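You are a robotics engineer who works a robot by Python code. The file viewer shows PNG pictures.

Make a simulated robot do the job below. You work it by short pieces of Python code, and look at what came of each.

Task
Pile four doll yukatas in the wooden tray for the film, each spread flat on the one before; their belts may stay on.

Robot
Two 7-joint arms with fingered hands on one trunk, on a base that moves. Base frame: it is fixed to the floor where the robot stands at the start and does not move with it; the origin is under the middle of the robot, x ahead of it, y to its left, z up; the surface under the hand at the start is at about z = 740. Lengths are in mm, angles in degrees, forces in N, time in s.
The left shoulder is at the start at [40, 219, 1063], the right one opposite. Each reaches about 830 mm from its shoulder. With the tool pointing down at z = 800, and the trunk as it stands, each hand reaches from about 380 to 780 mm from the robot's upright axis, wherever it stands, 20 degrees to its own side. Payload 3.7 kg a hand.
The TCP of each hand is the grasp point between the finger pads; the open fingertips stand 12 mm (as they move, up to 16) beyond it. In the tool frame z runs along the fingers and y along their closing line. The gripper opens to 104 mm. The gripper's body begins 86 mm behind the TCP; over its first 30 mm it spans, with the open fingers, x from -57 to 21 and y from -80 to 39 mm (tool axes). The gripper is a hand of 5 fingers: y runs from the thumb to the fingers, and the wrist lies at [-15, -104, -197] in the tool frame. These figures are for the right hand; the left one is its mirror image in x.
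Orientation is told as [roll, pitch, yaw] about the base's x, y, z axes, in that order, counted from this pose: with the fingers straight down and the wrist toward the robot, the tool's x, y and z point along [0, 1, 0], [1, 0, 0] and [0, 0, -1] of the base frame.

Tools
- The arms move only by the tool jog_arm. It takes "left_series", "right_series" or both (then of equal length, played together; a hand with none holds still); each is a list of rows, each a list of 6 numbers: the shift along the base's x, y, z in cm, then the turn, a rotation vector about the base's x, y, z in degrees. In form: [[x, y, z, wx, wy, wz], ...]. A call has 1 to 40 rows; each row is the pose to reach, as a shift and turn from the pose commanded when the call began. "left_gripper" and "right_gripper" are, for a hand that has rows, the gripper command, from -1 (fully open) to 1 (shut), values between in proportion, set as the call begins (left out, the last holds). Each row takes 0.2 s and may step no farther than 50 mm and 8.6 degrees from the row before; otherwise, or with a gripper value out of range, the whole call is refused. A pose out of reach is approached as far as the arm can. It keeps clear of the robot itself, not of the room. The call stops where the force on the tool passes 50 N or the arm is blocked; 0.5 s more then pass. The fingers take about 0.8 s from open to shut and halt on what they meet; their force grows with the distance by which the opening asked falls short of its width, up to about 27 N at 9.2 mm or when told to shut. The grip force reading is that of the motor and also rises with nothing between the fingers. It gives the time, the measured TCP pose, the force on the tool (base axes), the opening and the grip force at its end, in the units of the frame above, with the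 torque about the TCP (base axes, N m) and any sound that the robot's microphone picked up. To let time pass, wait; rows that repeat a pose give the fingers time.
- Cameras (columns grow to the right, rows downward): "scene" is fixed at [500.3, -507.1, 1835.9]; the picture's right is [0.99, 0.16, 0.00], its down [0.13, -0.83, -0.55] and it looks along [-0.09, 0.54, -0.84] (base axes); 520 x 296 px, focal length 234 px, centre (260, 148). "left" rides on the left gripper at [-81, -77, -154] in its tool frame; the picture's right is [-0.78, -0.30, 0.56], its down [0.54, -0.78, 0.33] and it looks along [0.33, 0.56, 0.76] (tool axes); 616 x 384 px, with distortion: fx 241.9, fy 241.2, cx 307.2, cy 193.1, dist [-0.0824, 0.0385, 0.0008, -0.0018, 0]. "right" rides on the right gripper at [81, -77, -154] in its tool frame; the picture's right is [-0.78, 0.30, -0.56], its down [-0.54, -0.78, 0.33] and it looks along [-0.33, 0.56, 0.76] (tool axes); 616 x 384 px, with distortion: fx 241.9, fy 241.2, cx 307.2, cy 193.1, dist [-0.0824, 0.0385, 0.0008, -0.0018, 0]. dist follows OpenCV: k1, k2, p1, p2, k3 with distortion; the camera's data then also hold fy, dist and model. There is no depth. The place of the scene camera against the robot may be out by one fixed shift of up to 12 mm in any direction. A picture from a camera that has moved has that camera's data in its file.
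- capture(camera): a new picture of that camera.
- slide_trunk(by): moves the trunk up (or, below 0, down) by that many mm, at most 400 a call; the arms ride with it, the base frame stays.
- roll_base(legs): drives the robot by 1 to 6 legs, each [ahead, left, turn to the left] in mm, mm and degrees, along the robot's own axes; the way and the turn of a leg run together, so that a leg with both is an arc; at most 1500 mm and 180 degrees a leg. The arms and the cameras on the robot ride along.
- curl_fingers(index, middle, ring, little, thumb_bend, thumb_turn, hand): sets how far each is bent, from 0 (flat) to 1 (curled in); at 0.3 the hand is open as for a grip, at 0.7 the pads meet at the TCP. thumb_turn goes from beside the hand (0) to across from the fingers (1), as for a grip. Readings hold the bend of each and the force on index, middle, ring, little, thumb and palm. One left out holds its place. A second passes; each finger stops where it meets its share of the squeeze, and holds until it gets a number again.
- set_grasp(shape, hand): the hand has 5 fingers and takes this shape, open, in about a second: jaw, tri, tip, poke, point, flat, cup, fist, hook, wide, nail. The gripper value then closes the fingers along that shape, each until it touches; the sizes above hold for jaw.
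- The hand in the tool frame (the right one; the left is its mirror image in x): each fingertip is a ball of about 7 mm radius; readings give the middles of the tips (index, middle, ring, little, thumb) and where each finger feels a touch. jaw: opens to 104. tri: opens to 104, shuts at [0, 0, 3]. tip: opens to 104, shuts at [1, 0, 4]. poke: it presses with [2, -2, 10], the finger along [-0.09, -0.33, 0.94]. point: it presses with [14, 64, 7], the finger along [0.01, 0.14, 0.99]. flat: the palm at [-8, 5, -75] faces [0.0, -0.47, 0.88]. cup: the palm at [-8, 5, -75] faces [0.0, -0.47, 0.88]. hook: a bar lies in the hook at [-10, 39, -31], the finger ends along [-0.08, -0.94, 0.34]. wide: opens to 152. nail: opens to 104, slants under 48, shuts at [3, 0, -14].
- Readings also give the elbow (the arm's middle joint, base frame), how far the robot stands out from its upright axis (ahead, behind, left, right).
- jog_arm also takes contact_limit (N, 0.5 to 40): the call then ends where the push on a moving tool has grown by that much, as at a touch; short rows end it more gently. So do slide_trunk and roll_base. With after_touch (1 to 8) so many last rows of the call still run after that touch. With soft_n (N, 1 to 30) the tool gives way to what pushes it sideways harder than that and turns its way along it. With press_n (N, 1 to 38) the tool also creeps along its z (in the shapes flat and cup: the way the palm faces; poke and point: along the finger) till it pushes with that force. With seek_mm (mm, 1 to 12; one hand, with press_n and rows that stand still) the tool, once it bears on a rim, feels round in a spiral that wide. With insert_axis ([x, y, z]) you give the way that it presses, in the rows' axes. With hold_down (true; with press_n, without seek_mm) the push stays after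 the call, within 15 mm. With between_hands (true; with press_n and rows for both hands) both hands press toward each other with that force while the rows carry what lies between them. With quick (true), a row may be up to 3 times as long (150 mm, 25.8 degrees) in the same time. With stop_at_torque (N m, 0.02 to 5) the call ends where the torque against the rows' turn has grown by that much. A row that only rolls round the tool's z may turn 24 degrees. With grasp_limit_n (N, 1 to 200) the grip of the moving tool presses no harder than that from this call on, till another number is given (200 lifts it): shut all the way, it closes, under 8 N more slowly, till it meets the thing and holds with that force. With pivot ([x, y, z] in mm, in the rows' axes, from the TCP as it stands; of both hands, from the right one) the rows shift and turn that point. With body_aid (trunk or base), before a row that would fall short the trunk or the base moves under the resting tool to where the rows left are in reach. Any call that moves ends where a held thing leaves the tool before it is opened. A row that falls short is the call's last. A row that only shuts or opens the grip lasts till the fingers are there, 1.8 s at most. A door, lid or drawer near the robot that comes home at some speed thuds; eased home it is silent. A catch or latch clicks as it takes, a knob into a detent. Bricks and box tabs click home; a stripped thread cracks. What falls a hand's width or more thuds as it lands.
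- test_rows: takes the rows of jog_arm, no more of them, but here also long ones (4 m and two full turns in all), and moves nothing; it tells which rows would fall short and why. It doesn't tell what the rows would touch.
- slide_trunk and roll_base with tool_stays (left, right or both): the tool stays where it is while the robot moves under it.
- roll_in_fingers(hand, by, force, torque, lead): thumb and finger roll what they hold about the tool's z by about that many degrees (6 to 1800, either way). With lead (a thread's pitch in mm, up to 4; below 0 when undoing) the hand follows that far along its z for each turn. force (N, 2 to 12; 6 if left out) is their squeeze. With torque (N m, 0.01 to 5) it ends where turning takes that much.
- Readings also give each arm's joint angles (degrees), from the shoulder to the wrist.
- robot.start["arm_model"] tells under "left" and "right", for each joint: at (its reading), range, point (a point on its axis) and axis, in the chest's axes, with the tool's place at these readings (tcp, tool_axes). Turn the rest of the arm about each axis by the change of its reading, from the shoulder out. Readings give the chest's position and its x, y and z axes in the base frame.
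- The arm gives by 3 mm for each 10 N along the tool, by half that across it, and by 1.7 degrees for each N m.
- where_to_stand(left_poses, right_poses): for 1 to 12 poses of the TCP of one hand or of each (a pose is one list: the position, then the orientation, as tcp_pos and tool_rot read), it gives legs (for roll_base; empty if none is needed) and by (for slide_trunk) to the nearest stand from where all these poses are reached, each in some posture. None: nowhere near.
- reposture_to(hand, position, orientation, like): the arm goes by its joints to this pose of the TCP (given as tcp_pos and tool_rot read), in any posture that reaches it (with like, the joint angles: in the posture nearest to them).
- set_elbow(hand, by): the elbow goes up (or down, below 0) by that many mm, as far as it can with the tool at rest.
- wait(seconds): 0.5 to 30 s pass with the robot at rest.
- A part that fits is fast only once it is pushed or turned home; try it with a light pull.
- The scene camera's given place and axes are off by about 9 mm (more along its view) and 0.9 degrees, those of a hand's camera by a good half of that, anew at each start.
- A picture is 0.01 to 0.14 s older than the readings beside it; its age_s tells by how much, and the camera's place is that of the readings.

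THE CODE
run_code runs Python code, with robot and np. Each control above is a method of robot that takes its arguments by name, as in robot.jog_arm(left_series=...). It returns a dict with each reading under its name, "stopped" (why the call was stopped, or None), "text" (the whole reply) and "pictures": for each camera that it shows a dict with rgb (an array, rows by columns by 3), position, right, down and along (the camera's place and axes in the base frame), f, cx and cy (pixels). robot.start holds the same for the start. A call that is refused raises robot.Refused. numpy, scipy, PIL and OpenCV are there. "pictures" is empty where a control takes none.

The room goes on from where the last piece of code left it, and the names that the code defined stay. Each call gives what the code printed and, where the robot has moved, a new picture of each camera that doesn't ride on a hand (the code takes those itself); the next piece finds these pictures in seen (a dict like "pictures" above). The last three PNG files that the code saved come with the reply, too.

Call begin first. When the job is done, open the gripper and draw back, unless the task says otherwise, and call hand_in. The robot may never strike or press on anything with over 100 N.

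Request:
begin()

```text
The code runs in /workdir/runs/start0.
t: 0.0
left_tcp_pos: [302.3, 409.5, 976.1]
left_tool_rot: [0.0, 0.0, 0.0]
left_contact_force: [0.1, -0.4, 0.7]
left_ft_torque: [0.01, 0.0, -0.01]
left_finger_gap: 103.3
left_finger_force: 0.1
left_shape: jaw
left_bend: [0.3, 0.3, 0.3, 0.3, 0.3, 0.97]
left_finger forces: [0.0, 0.0, 0.0, 0.1, 0.1, 0.1]
left_fingertips: [[-6.0, 57.4, 3.4], [11.0, 59.2, 3.2], [28.2, 60.1, 0.3], [43.1, 57.5, -18.6], [-0.1, -59.0, 2.0]]
left_joint angles: [-25.6, 69.8, 67.7, 133.1, 85.7, -98.9, 24.3]
left_elbow: [4.6, 522.5, 976.9]
right_tcp_pos: [294.1, 31.3, 1006.2]
right_tool_rot: [0.0, 0.0, 0.1]
right_contact_force: [-0.5, 0.0, -0.4]
right_ft_torque: [0.02, -0.02, -0.03]
right_finger_gap: 103.7
right_finger_force: 0.0
right_shape: jaw
right_bend: [0.3, 0.3, 0.3, 0.3, 0.3, 0.97]
right_finger forces: [0.0, 0.0, 0.0, 0.0, 0.1, 0.0]
right_fingertips: [[6.0, 58.4, 3.6], [-10.9, 59.2, 3.7], [-27.9, 59.0, 0.0], [-42.8, 57.3, -19.1], [0.5, -60.0, 2.0]]
right_joint angles: [115.7, 8.6, -76.3, 126.7, 88.0, -106.2, 116.5]
right_elbow: [324.5, -248.6, 1203.0]
trunk travel left (down, up): [-300.0, 171.0]
robot x, y, heading: [0.7, 1.3, 0.3]
stands out: [402.0, 399.0, 593.0, 317.0]
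chest position: [-0.2, 2.2, 1061.9]
chest axes: [[1.0, 0.0, -0.0002], [0.0, 1.0, -0.0021], [0.0002, 0.0021, 1.0]]
at 0 s; pictures: scene
```

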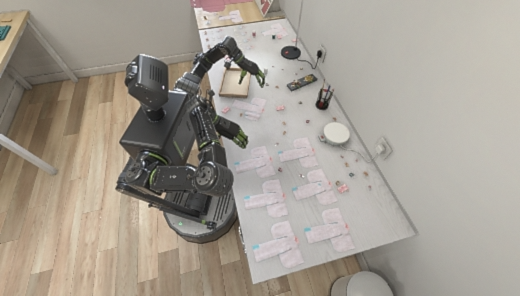

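```python
from PIL import Image
import cv2, json
print(robot.start.keys())
def cap(c, name=None, s=2):
    r = robot.capture(camera=c)
    p = r['pictures'][c]
    if name:
        Image.fromarray(p['rgb']).resize((p['rgb'].shape[1]*s,p['rgb'].shape[0]*s), Image.LANCZOS).save(name)
    return p
ps = cap('scene','scene.png',3)
pl = cap('left','left.png')
pr = cap('right','right.png')
for p in (ps,pl,pr):
    print({k:v for k,v in p.items() if k!='rgb'})
print(robot.start['arm_model'])
```

```text
dict_keys(['stopped', 'text', 't', 'left_tcp_pos', 'left_tool_rot', 'left_contact_force', 'left_ft_torque', 'left_finger_gap', 'left_finger_force', 'left_shape', 'left_bend', 'left_finger forces', 'left_fingertips', 'left_joint angles', 'left_elbow', 'right_tcp_pos', 'right_tool_rot', 'right_contact_force', 'right_ft_torque', 'right_finger_gap', 'right_finger_force', 'right_shape', 'right_bend', 'right_finger forces', 'right_fingertips', 'right_joint angles', 'right_elbow', 'trunk travel left (down, up)', 'robot x, y, heading', 'stands out', 'chest position', 'chest axes', 'pictures', 'arm_model'])
{'position': array([ 500.3, -507.1, 1835.9]), 'right': array([0.9874, 0.1581, 0.    ]), 'down': array([ 0.1322, -0.8258, -0.5483]), 'along': array([-0.0867,  0.5414, -0.8363]), 'f': 233.6, 'cx': 260.0, 'cy': 148.0, 'age_s': 0.106}
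{'position': array([ 225.7,  327.2, 1129.9]), 'right': array([-0.2949, -0.7778, -0.5551]), 'down': array([-0.7765,  0.5336, -0.3352]), 'along': array([ 0.5569,  0.3322, -0.7613]), 'f': 241.9, 'cx': 307.2, 'cy': 193.1, 'fy': 241.2, 'dist': array([-0.0824,  0.0385,  0.0008, -0.0018,  0.    ]), 'model': 'radial', 'age_s': 0.045}
{'position': array([ 215.7,  111.7, 1160.1]), 'right': array([ 0.2971, -0.7749,  0.5579]), 'down': array([-0.7772, -0.5358, -0.3302]), 'along': array([ 0.5548, -0.3355, -0.7613]), 'f': 241.9, 'cx': 307.2, 'cy': 193.1, 'fy': 241.2, 'dist': array([-0.0824,  0.0385,  0.0008, -0.0018,  0.    ]), 'model': 'radial', 'age_s': 0.042}
{'left': {'at': [-25.58, 69.83, 67.68, 133.07, 85.73, -98.9, 24.32], 'range': [[-66.0, 170.0], [-23.0, 147.0], [-147.0, 147.0], [2.0, 144.0], [-164.0, 164.0], [-115.0, 115.0], [-172.0, 172.0]], 'point': [[39.8, 148.4, 0.9], [39.8, 217.0, 1.0], [25.7, 306.3, -28.4], [7.0, 521.3, -84.6], [73.3, 501.0, -18.4], [197.8, 419.4, 113.8], [230.9, 419.6, 69.9]], 'axis': [[0.0, -1.0, -0.0021], [0.9021, 0.0009, -0.4316], [0.1488, -0.9393, 0.309], [0.6806, -0.1295, -0.7211], [-0.6257, 0.4094, -0.664], [-0.3295, -0.9102, -0.2508], [-0.6018, -0.0022, 0.7986]], 'slides': [False, False, False, False, False, False, False], 'tcp': [302.3, 405.0, -83.5], 'tool_axes': [[0.0006, 1.0, 0.0033], [1.0, -0.0006, 0.0], [0.0, 0.0033, -1.0]]}, 'right': {'at': [115.72, 8.65, -76.29, 126.73, 88.0, -106.15, 116.49], 'range': [[-66.0, 170.0], [-23.0, 147.0], [-147.0, 147.0], [2.0, 144.0], [-164.0, 164.0], [-115.0, 115.0], [-172.0, 172.0]], 'point': [[39.8, -152.8, 0.3], [39.8, -221.3, 0.1], [124.6, -235.7, 40.9], [322.9, -250.1, 141.7], [289.8, -160.5, 148.9], [188.3, 10.7, 142.3], [221.4, 10.8, 98.4]], 'axis': [[0.0, -1.0, -0.0021], [0.4341, 0.0019, -0.9009],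 [0.8906, -0.1512, 0.4288], [-0.4538, -0.2361, 0.8592], [-0.5097, 0.8597, -0.0329], [0.7147, 0.4444, 0.5401], [0.6019, 0.0027, -0.7986]], 'slides': [False, False, False, False, False, False, False], 'tcp': [292.8, 26.3, -54.9], 'tool_axes': [[-0.0001, 1.0, 0.0033], [1.0, 0.0001, 0.0], [0.0, 0.0033, -1.0]]}}
at 0 s; pictures: scene.png, left.png, right.png
```

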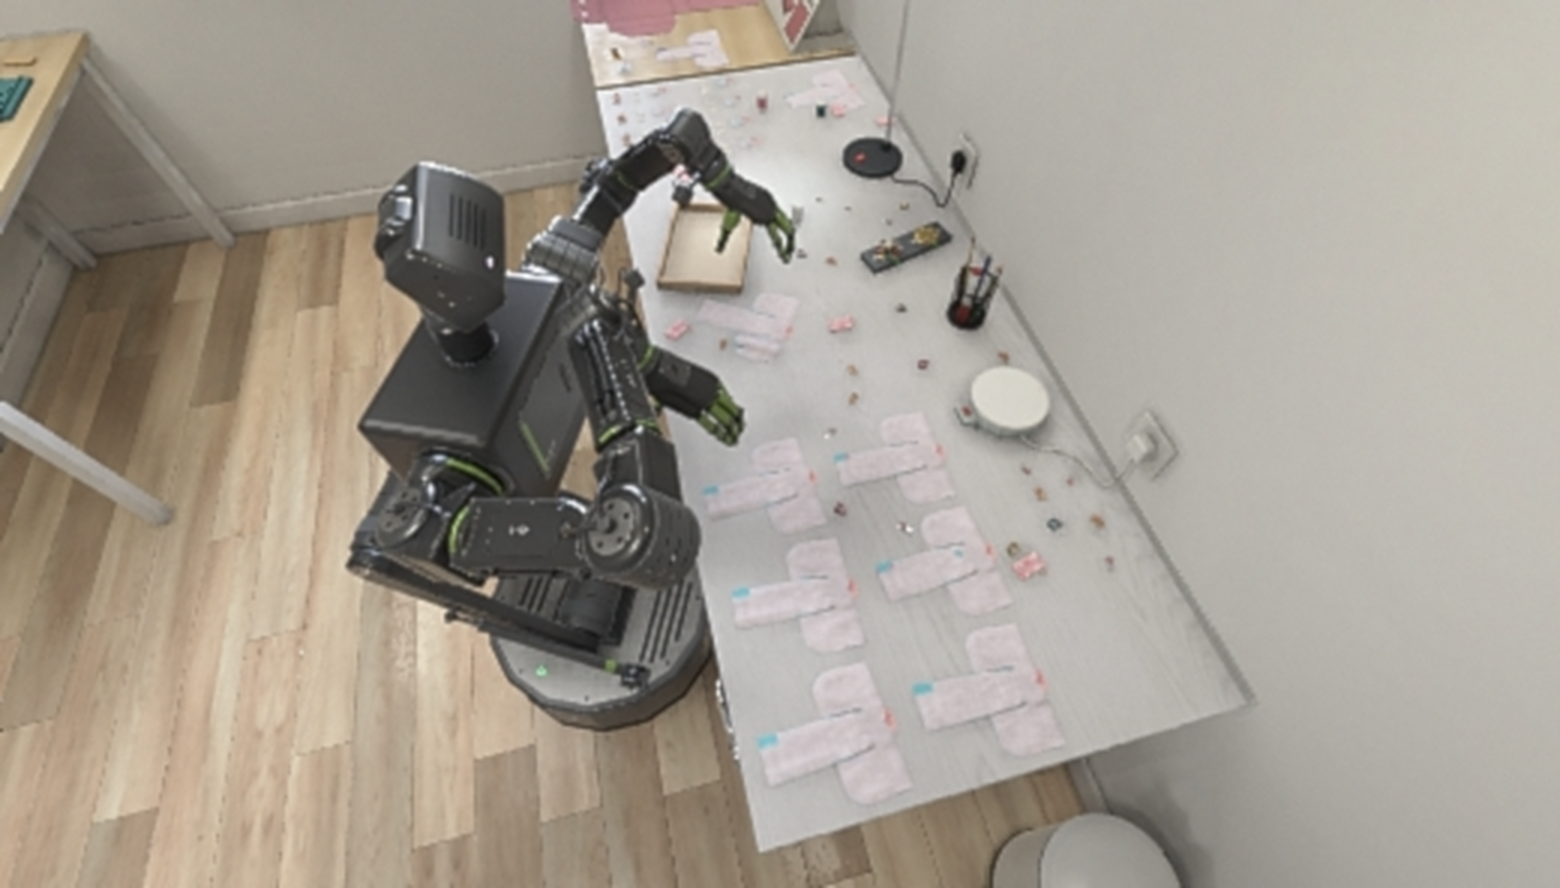

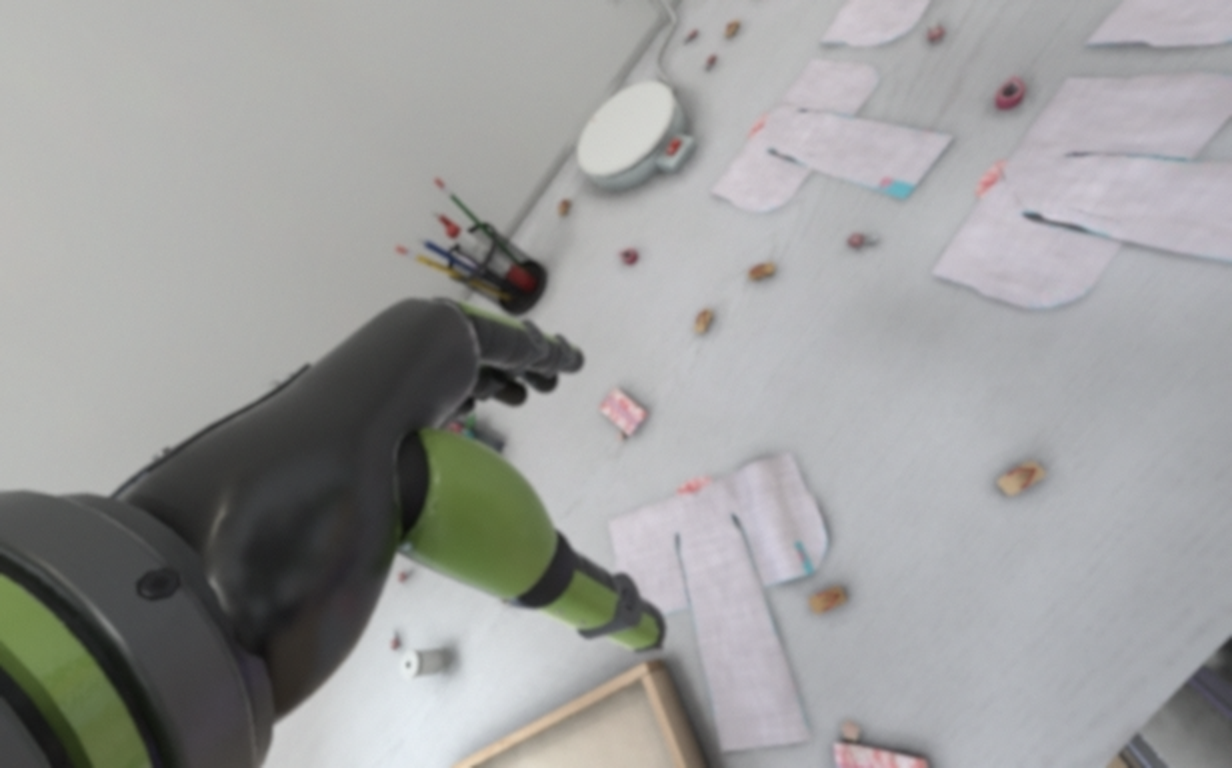

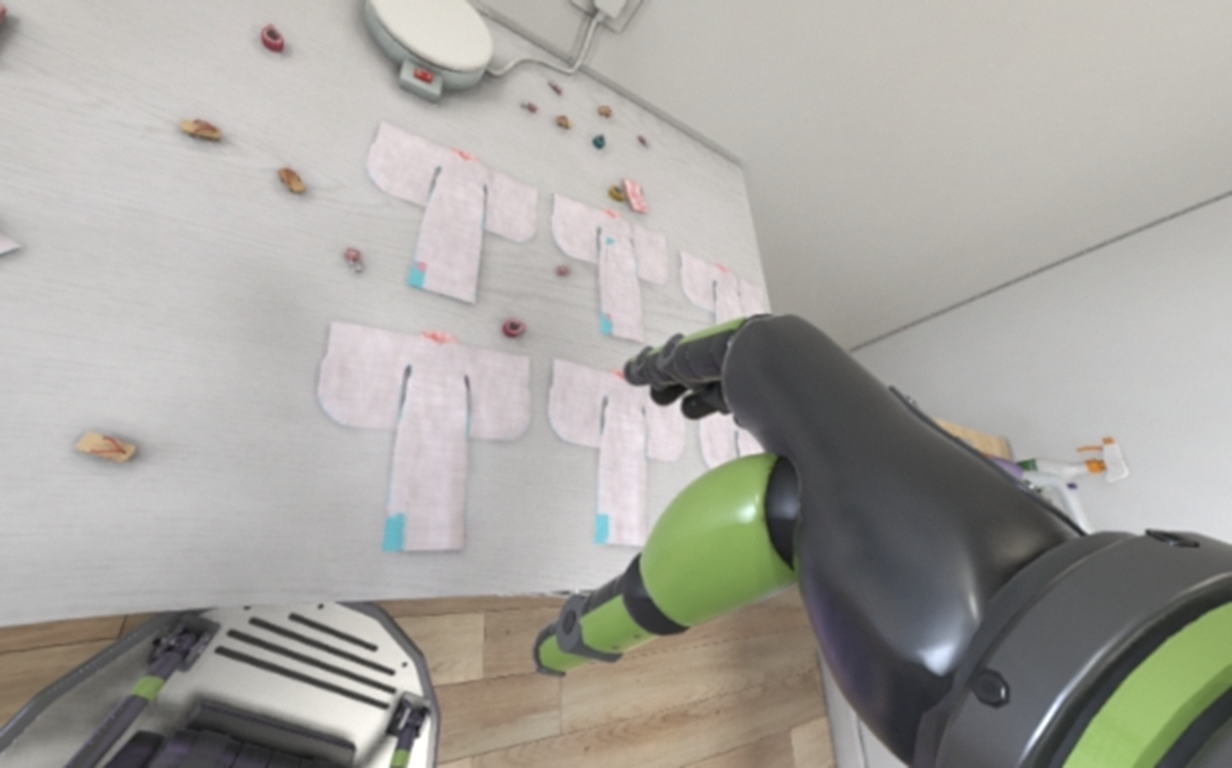

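```python
from PIL import ImageDraw
def proj(p, P):
    P=np.asarray(P,float); d=P-p['position']
    x=d@p['right']; y=d@p['down']; z=d@p['along']
    zz=np.where(z>1e-3,z,1e-3)
    x=x/zz; y=y/zz
    if 'dist' in p:
        k1,k2,p1,p2,k3=p['dist']; r2=x*x+y*y
        rad=1+k1*r2+k2*r2*r2+k3*r2**3
        xd=x*rad+2*p1*x*y+p2*(r2+2*x*x); yd=y*rad+p1*(r2+2*y*y)+2*p2*x*y
        x,y=xd,yd
    u=p['f']*x+p['cx']; v=p.get('fy',p['f'])*y+p['cy']
    u=np.where(z>1e-3,u,-1e4)
    return np.stack([u,v],-1)
def ray(p,u,v):
    K=np.array([[p['f'],0,p['cx']],[0,p.get('fy',p['f']),p['cy']],[0,0,1]])
    d=np.array(p.get('dist',[0,0,0,0,0]),float)
    xy=cv2.undistortPointsIter(np.array([[[u,v]]],float),K,d,None,None,(3,100,1e-9))[0,0]
    r=p['right']*xy[0]+p['down']*xy[1]+p['along']
    return r/np.linalg.norm(r)
def hit(p,u,v,z=740):
    r=ray(p,u,v); return p['position']+r*(z-p['position'][2])/r[2]
def ortho(p,x0,x1,y0,y1,z=740,s=2,name=None,grid=50,gain=None):
    # up = +x, left = +y
    xs=np.arange(x1,x0,-1/s); ys=np.arange(y1,y0,-1/s)
    X,Y=np.meshgrid(xs,ys,indexing='ij')
    uv=proj(p,np.stack([X,Y,np.full_like(X,z)],-1)).astype(np.float32)
    im=cv2.remap(p['rgb'],uv[...,0],uv[...,1],cv2.INTER_CUBIC)
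    if gain: im=np.clip((im.astype(float)-gain[0])*gain[1],0,255).astype(np.uint8)
    I=Image.fromarray(im)
    if grid:
        D=ImageDraw.Draw(I,'RGBA')
        for x in np.arange(np.ceil(x0/grid)*grid,x1,grid):
            D.line([(0,(x1-x)*s),(I.width,(x1-x)*s)],fill=(0,0,255,50)); D.text((2,(x1-x)*s),str(int(x)),fill=(0,0,255,255))
        for y in np.arange(np.ceil(y0/grid)*grid,y1,grid):
            D.line([((y1-y)*s,0),((y1-y)*s,I.height)],fill=(0,0,255,50)); D.text(((y1-y)*s+2,2),str(int(y)),fill=(0,0,255,255))
    if name: I.save(name)
    return I
ortho(ps,100,950,-650,1100,s=1,name='o_scene.png',grid=100)
ortho(pl,150,800,-200,600,s=1.6,name='o_left.png')
ortho(pr,150,800,-500,400,s=1.6,name='o_right.png')
```

```text
at 0 s; pictures: o_scene.png, o_left.png, o_right.png
```

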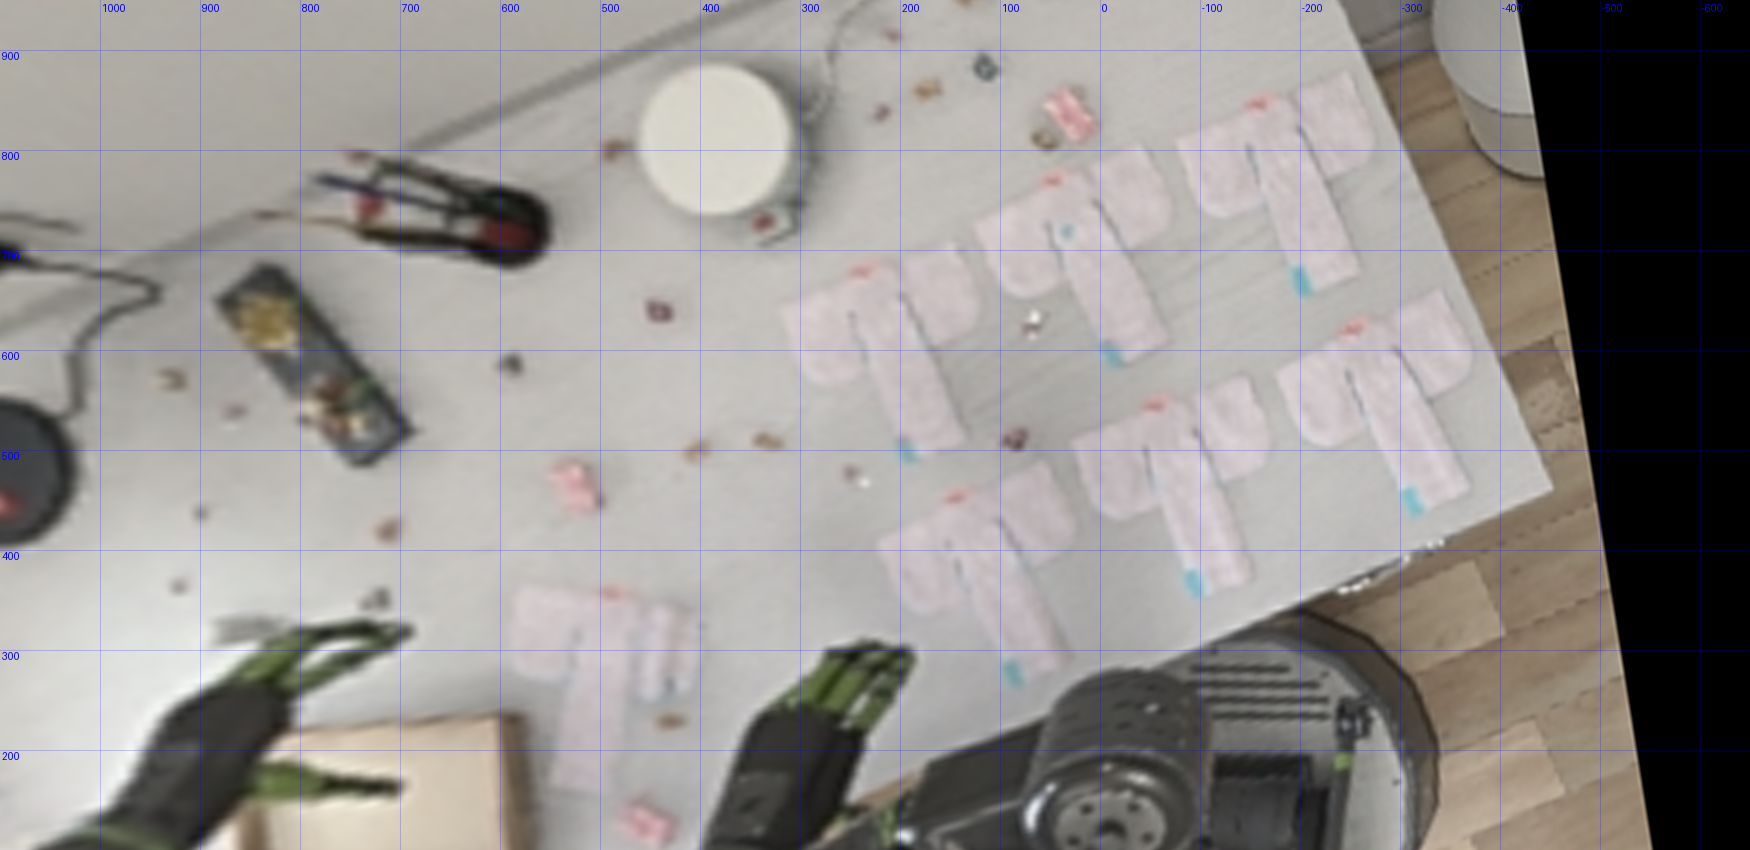

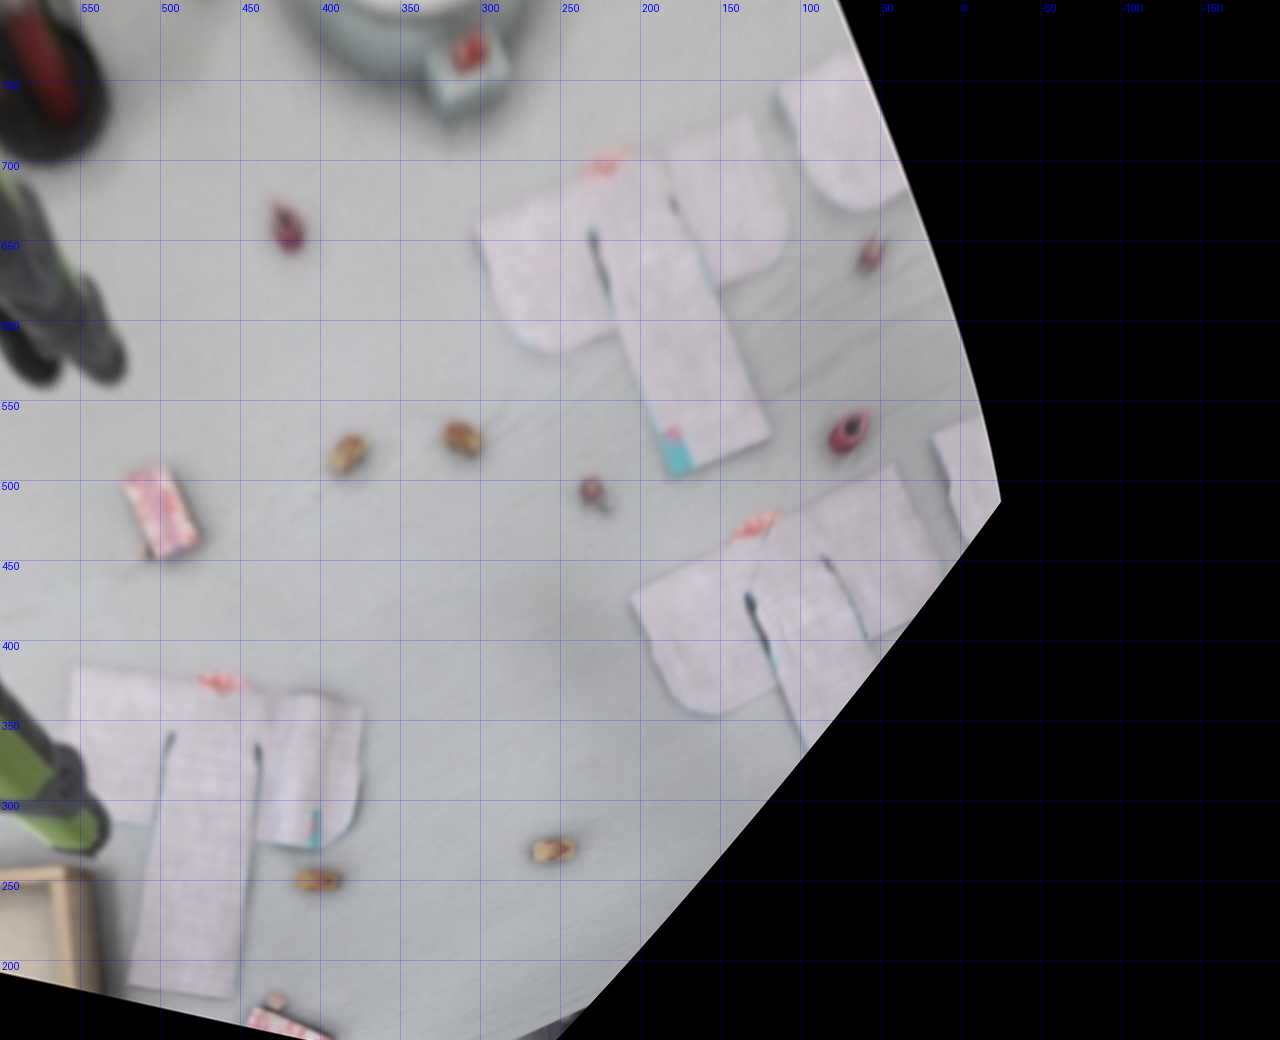

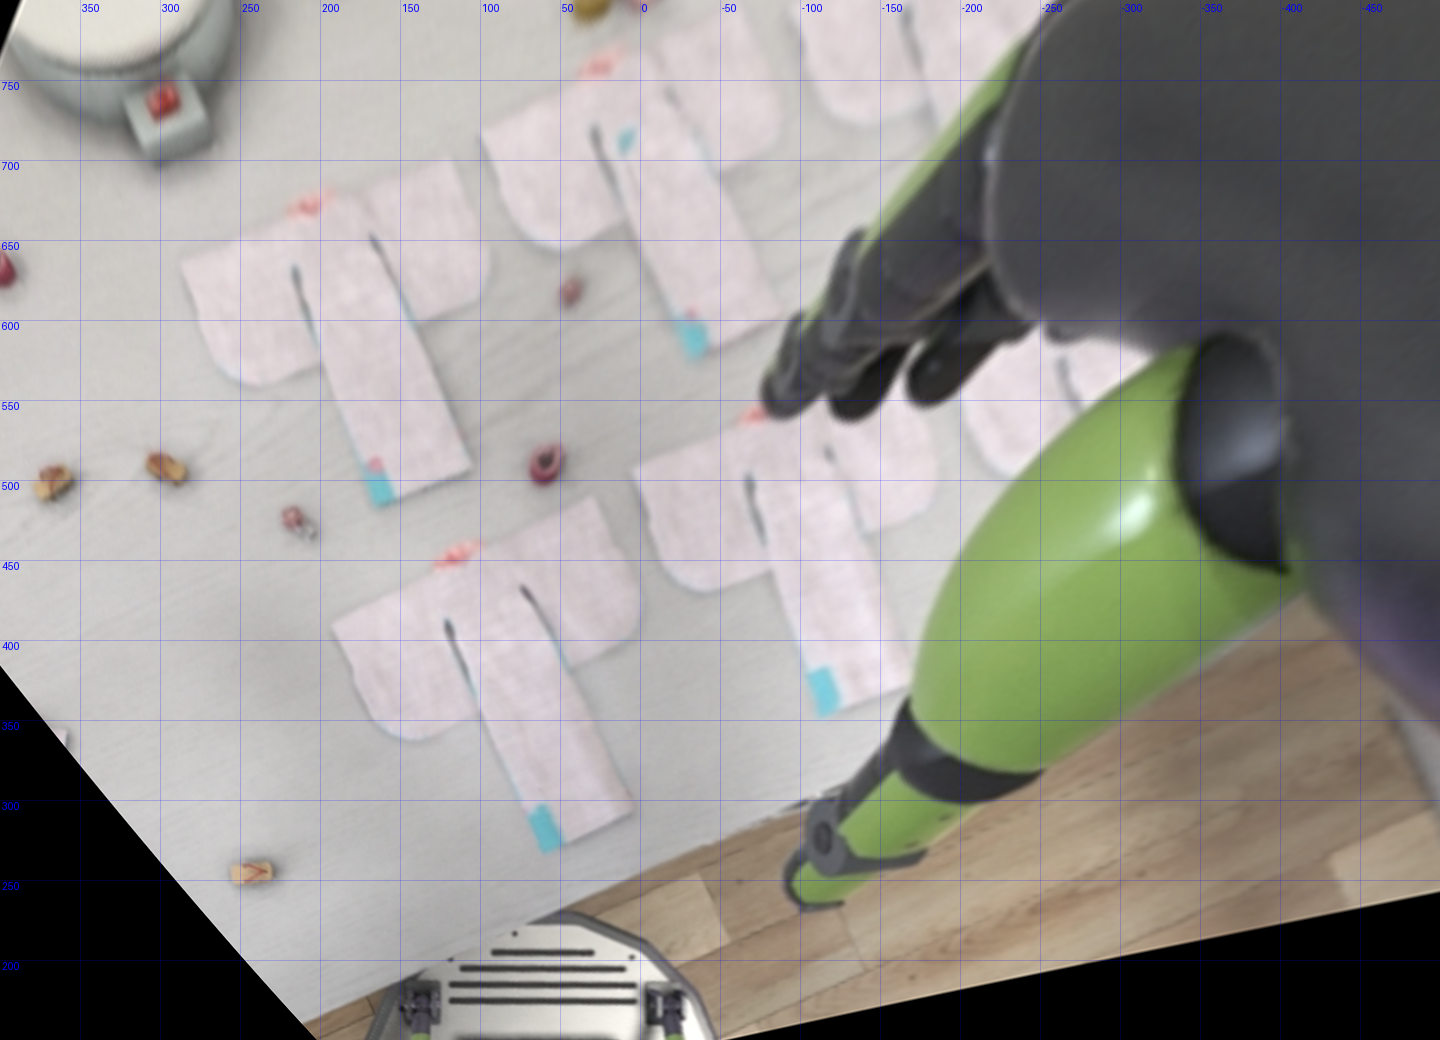

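```python
import time
ortho(ps,-500,750,350,1900,s=1,name='o_scene.png',grid=100)
Image.fromarray(ps['rgb'][0:140,170:350]).resize((1440,1120),Image.BICUBIC).save('crop.png')
print([m for m in dir(robot) if not m.startswith('_')])
```

```text
['Refused', 'start']
at 0 s; pictures: o_scene.png, crop.png
```

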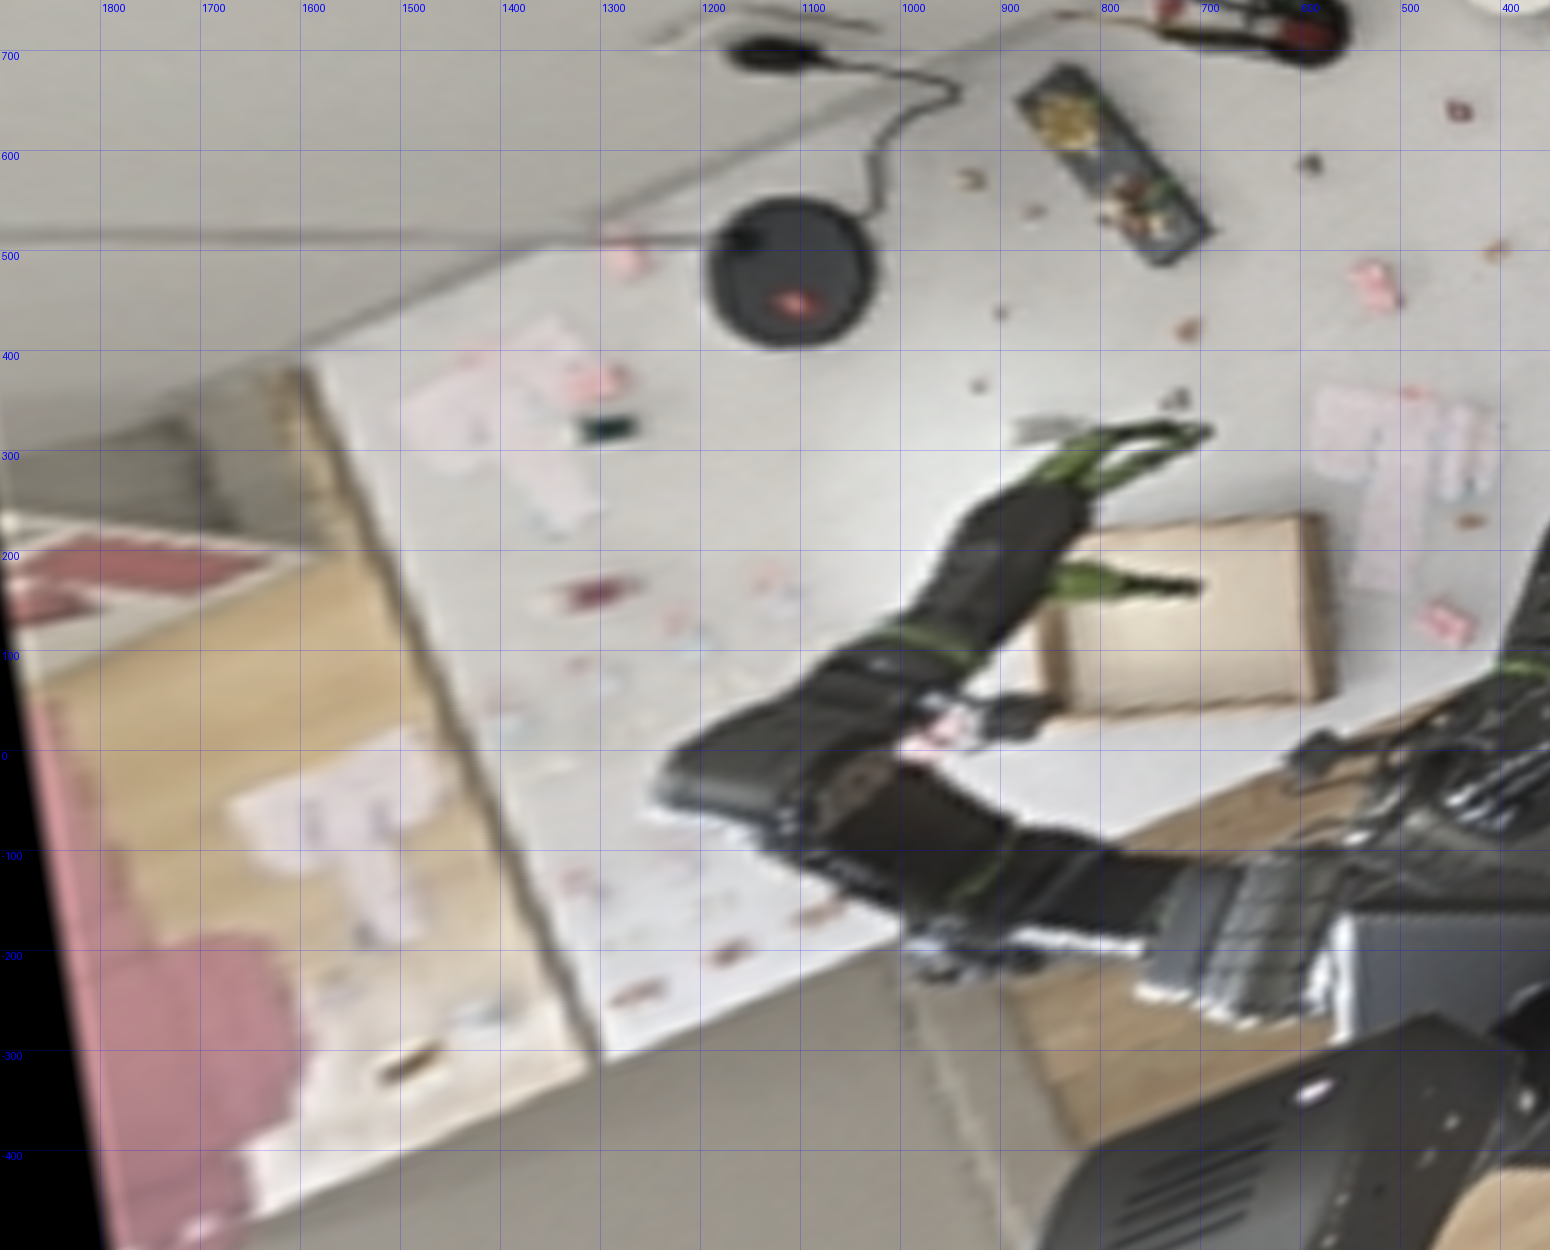

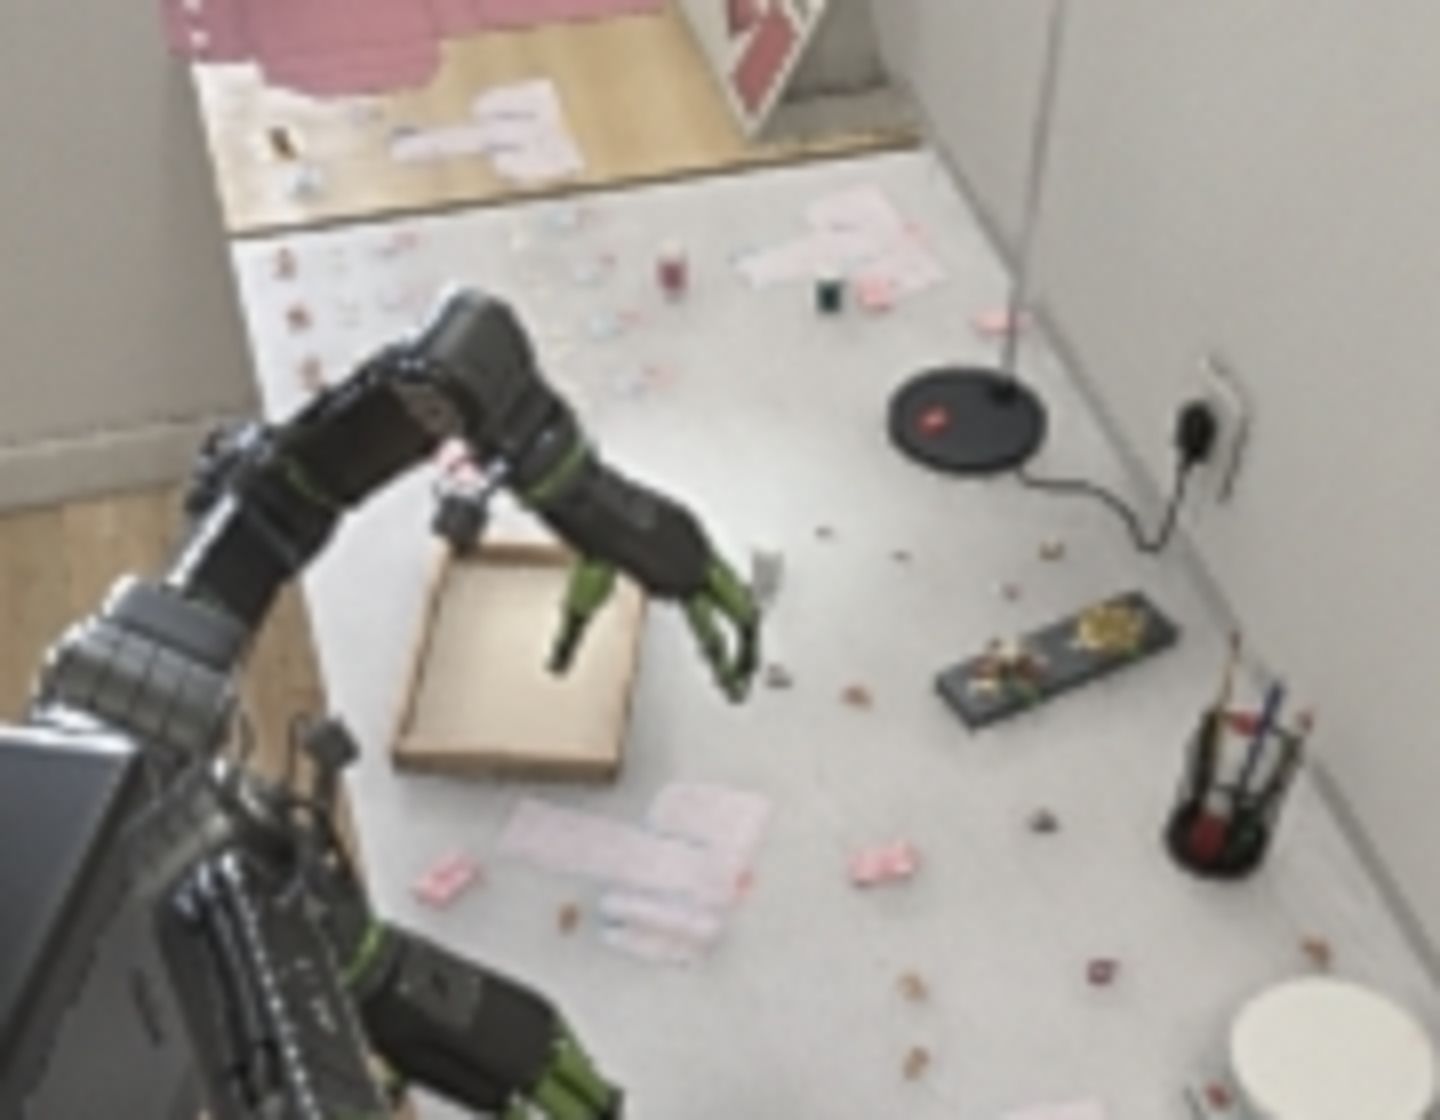

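```python
from scipy.spatial.transform import Rotation as Rot
R0=np.array([[0,1,0],[1,0,0],[0,0,-1.]]).T
S=dict(robot.start)
def upd(r):
    global S
    S.update({k:v for k,v in r.items() if k not in('pictures',)})
    return r
def rpy2R(rpy): return Rot.from_euler('xyz',rpy,degrees=True).as_matrix()@R0
def R2rpy(R): return Rot.from_matrix(R@R0.T).as_euler('xyz',degrees=True)
def pose(h): return np.array(S[h+'_tcp_pos'],float), rpy2R(S[h+'_tool_rot'])
def show(keys=('tcp_pos','tool_rot','contact_force','finger_gap','finger_force'),hs=('left','right')):
    print('t',S['t'],'stopped',S['stopped'],'base',S.get('robot x, y, heading'))
    for h in hs: print(' ',h,{k:(np.round(S[h+'_'+k],1).tolist()) for k in keys})
def nsteps(h,p,R,step,astep):
    p0,Rc=pose(h)
    d=np.linalg.norm(np.array(p)-p0); a=np.degrees(np.linalg.norm(Rot.from_matrix(R@Rc.T).as_rotvec()))
    return max(1,int(np.ceil(d/step)),int(np.ceil(a/astep)))
def rows_to(h,p,R,n):
    p0,Rc=pose(h); d=np.array(p)-p0; w=Rot.from_matrix(R@Rc.T).as_rotvec(degrees=True)
    return [list(np.r_[d*(i/n)/10,w*i/n].astype(float)) for i in range(1,n+1)]
def go(left=None,right=None,step=30,astep=6,test=False,**kw):
    T={}
    for h,t in (('left',left),('right',right)):
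        if t is not None:
            p,o=t
            R=pose(h)[1] if o is None else (np.array(o) if np.shape(o)==(3,3) else rpy2R(o))
            T[h]=(np.array(p,float),R)
    n=min(40,max(nsteps(h,*T[h],step,astep) for h in T))
    a={h+'_series':rows_to(h,*T[h],n) for h in T}
    if test:
        r=robot.test_rows(**a); print(r['text']); return r
    t0=time.time()
    r=upd(robot.jog_arm(**a,**kw))
    for h in T:
        e=pose(h)[0]-T[h][0]
        if np.linalg.norm(e)>3 or r['stopped']: print('!!',h,'err',e.round(1),r['stopped'])
    return r
t0=time.time()
go(left=([230,500,1000],[0,0,75]),test=True)
print(time.time()-t0)
```

```text
left hand would fall short: row 11, 12, 13 (row 11: joint 1, 6 at its end (1 is at the shoulder); short by 10.0 mm and 6.0 degrees; another posture of the arm reaches the last pose; with body_aid the robot looks for a place from which the rows are in reach)
left fingertips at the last pose, as now bent (base frame): [[251.0, 553.0, 998.0], [235.0, 558.0, 997.0], [219.0, 564.0, 1001.0], [203.0, 565.0, 1020.0], [215.0, 442.0, 999.0]]
0.29676079750061035
at 0 s; pictures: scene
```

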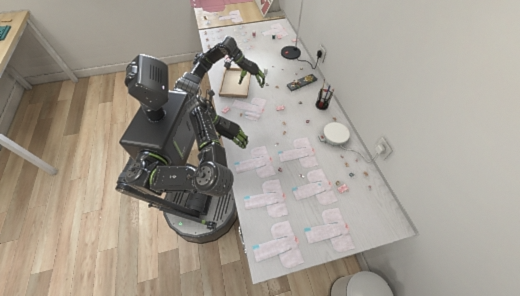

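```python
for nm,(u,v),z in [('leg',(165,520),0),('leg2',(230,245),0),('leg3',(92,267),0),('wall',(590,175),0),('wall',(250,230),0),('tab2corner',(85,35),740),('tab2',(0,215),740),
   ('edgeR',(760,852),740),('edgeL',(598,92),740),('backR',(1255,703),740),('backL',(858,57),740),('handle',(720,690),600),('bin',(1090,850),300)]:
    print(nm,hit(ps,u/3,v/3,z).round())
ortho(ps,-1400,1000,-800,1800,z=0,s=0.5,name='floor.png',grid=200)
Image.fromarray(ps['rgb'][170:296,140:320]).resize((1440,1008),Image.BICUBIC).save('crop.png')
```

```text
leg [-1424.   135.    -0.]
leg2 [-1925.  1251.     0.]
leg3 [-2366.  1058.     0.]
wall [-688. 1885.    0.]
wall [-1898.  1343.     0.]
tab2corner [-1926.  1332.   740.]
tab2 [-1549.   552.   740.]
edgeR [ 464. -454.  740.]
edgeL [-300. 1281.  740.]
backR [1166. -145.  740.]
backL [ 398. 1578.  740.]
handle [ 350. -221.  600.]
bin [1068. -330.  300.]
at 0 s; pictures: floor.png, crop.png
```

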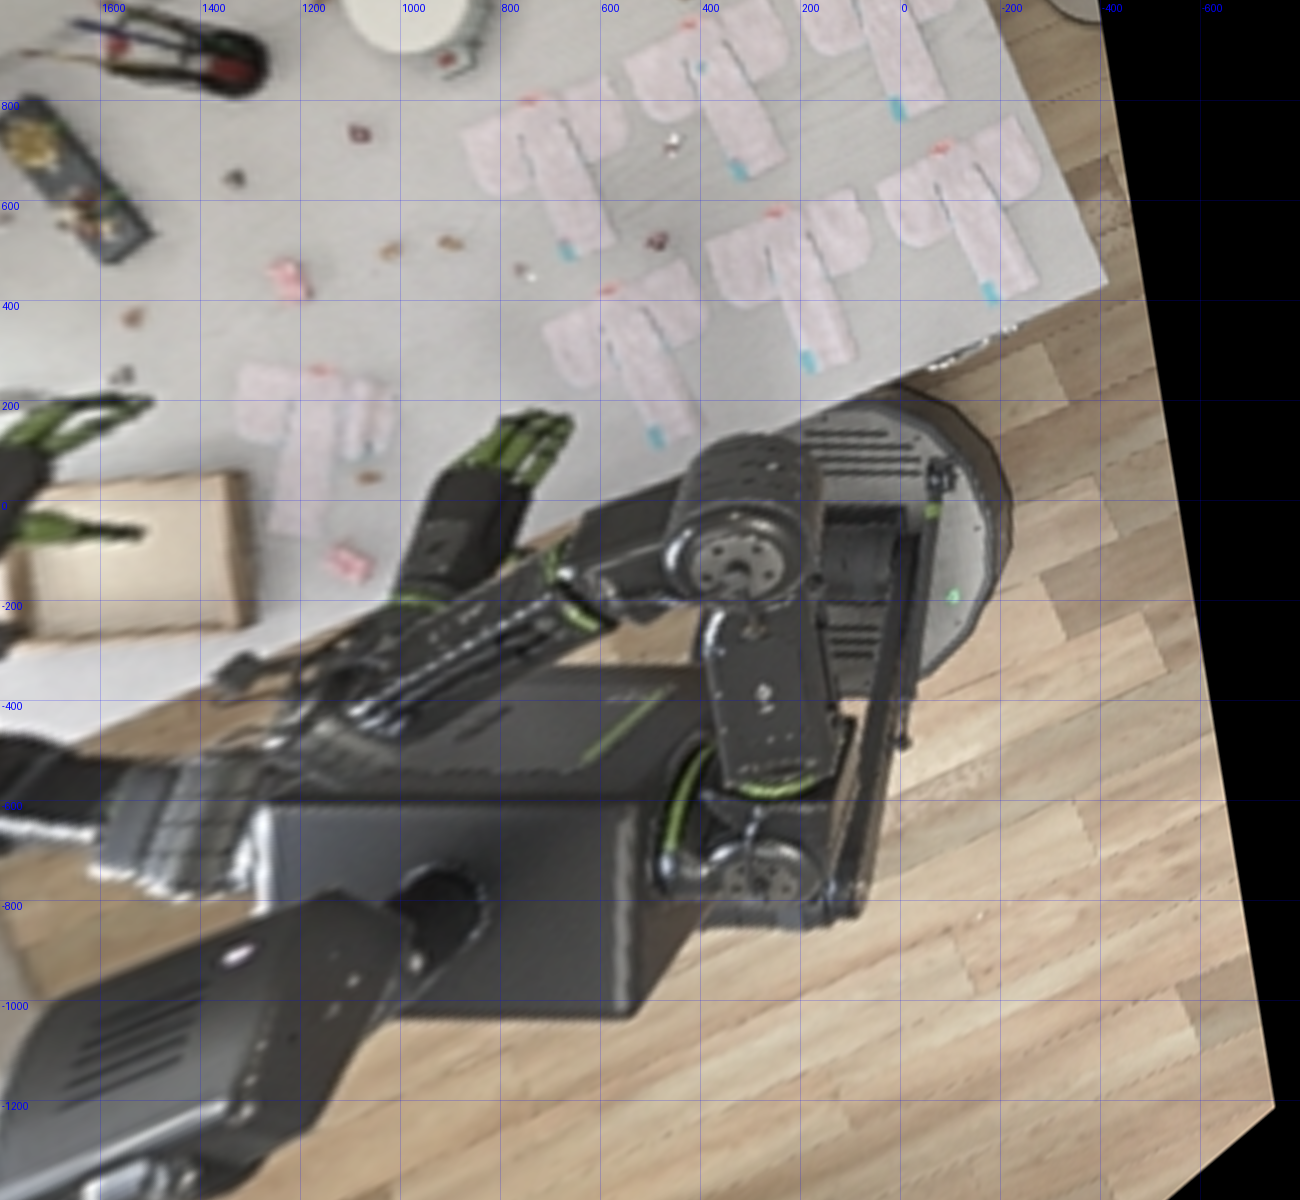

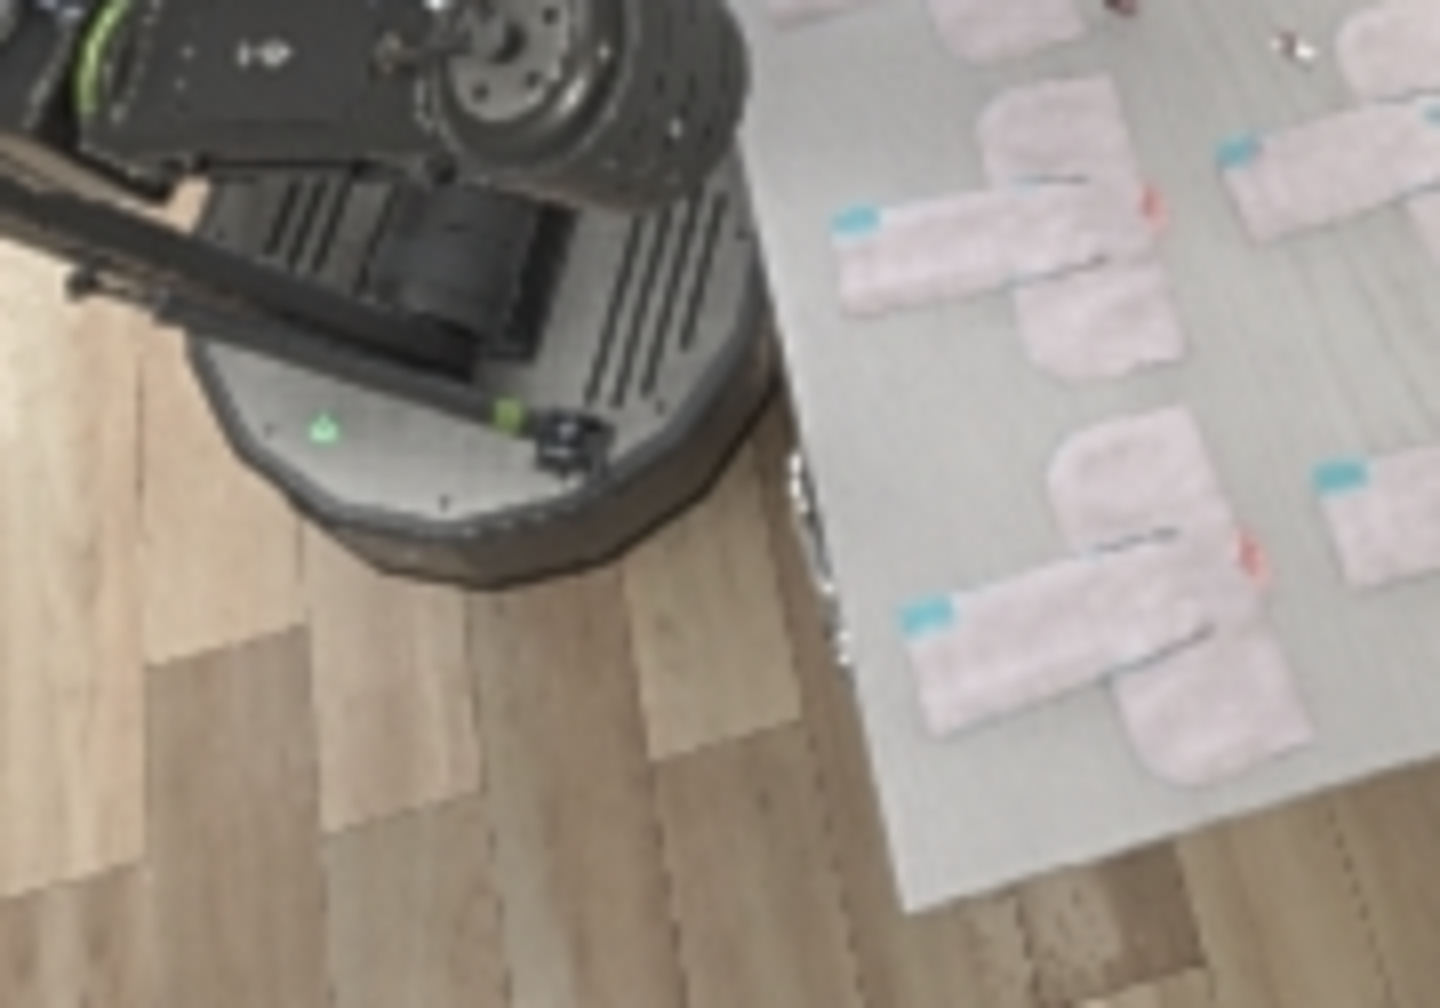

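```python
TH=23.5
U=np.array([np.cos(np.radians(TH)),np.sin(np.radians(TH)),0]); V=np.array([-U[1],U[0],0]); Z=np.array([0,0,1.])
def T(u,v,z): return U*u+V*v+Z*z
def toT(p): p=np.asarray(p,float); return np.array([p@U,p@V,p[2]])
def base_to(u,v,hd,**kw):
    x,y,h=S['robot x, y, heading']
    tgt=T(u,v,0); d=tgt[:2]-np.array([x,y]); c,s=np.cos(np.radians(h)),np.sin(np.radians(h))
    legs=[[float(c*d[0]+s*d[1]),float(-s*d[0]+c*d[1]),0.]]
    if abs(hd-h)>0.7: legs.append([0.,0.,float(hd-h)])
    r=upd(robot.roll_base(legs=legs,**kw))
    x,y,h=S['robot x, y, heading']; print('base uv',toT([x,y,0])[:2].round(1),h,r['stopped'])
    return r
t0=time.time()
r=base_to(-160,0,TH)
print(time.time()-t0); print(r['text'])
pl=cap('left','left.png'); pr=cap('right','right.png')
```

```text
base uv [-157.2   -1.4] 22.6 None
4.145981550216675
t: 2.7
left_tcp_pos: [-23.0, 431.7, 977.0]
left_tool_rot: [-0.2, 0.0, 22.7]
left_contact_force: [-0.1, 0.0, 0.1]
left_ft_torque: [0.03, 0.01, 0.01]
left_finger_gap: 103.7
left_finger_force: 0.0
left_shape: jaw
left_bend: [0.3, 0.3, 0.3, 0.3, 0.3, 0.97]
left_finger forces: [0.1, 0.1, 0.0, 0.1, 0.0, 0.1]
left_fingertips: [[-6.0, 57.4, 3.4], [11.0, 59.2, 3.2], [28.2, 60.1, 0.3], [43.1, 57.5, -18.6], [-0.1, -59.0, 2.0]]
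left_joint angles: [-25.6, 69.9, 67.6, 133.0, 85.7, -98.8, 24.3]
left_elbow: [-341.8, 420.6, 975.3]
right_tcp_pos: [113.5, 77.0, 1006.7]
right_tool_rot: [-0.1, -0.1, 22.7]
right_contact_force: [-0.8, 0.4, 0.2]
right_ft_torque: [-0.02, 0.0, 0.0]
right_finger_gap: 103.9
right_finger_force: 0.1
right_shape: jaw
right_bend: [0.3, 0.3, 0.3, 0.3, 0.3, 0.97]
right_finger forces: [0.1, 0.0, 0.0, 0.0, 0.0, 0.0]
right_fingertips: [[6.0, 58.4, 3.6], [-10.9, 59.2, 3.7], [-27.9, 59.0, 0.0], [-42.8, 57.3, -19.1], [0.5, -60.0, 2.0]]
right_joint angles: [115.7, 8.6, -76.3, 126.7, 88.0, -106.2, 116.4]
right_elbow: [250.4, -166.5, 1205.1]
trunk travel left (down, up): [-300.0, 171.0]
robot x, y, heading: [-143.6, -64.0, 22.6]
stands out: [402.0, 399.0, 593.0, 317.0]
chest position: [-146.1, -62.2, 1062.5]
chest axes: [[0.9222, 0.3866, -0.0004], [-0.3866, 0.9222, -0.0019], [-0.0004, 0.0019, 1.0]]
at 3 s; pictures: scene, left.png, right.png
```

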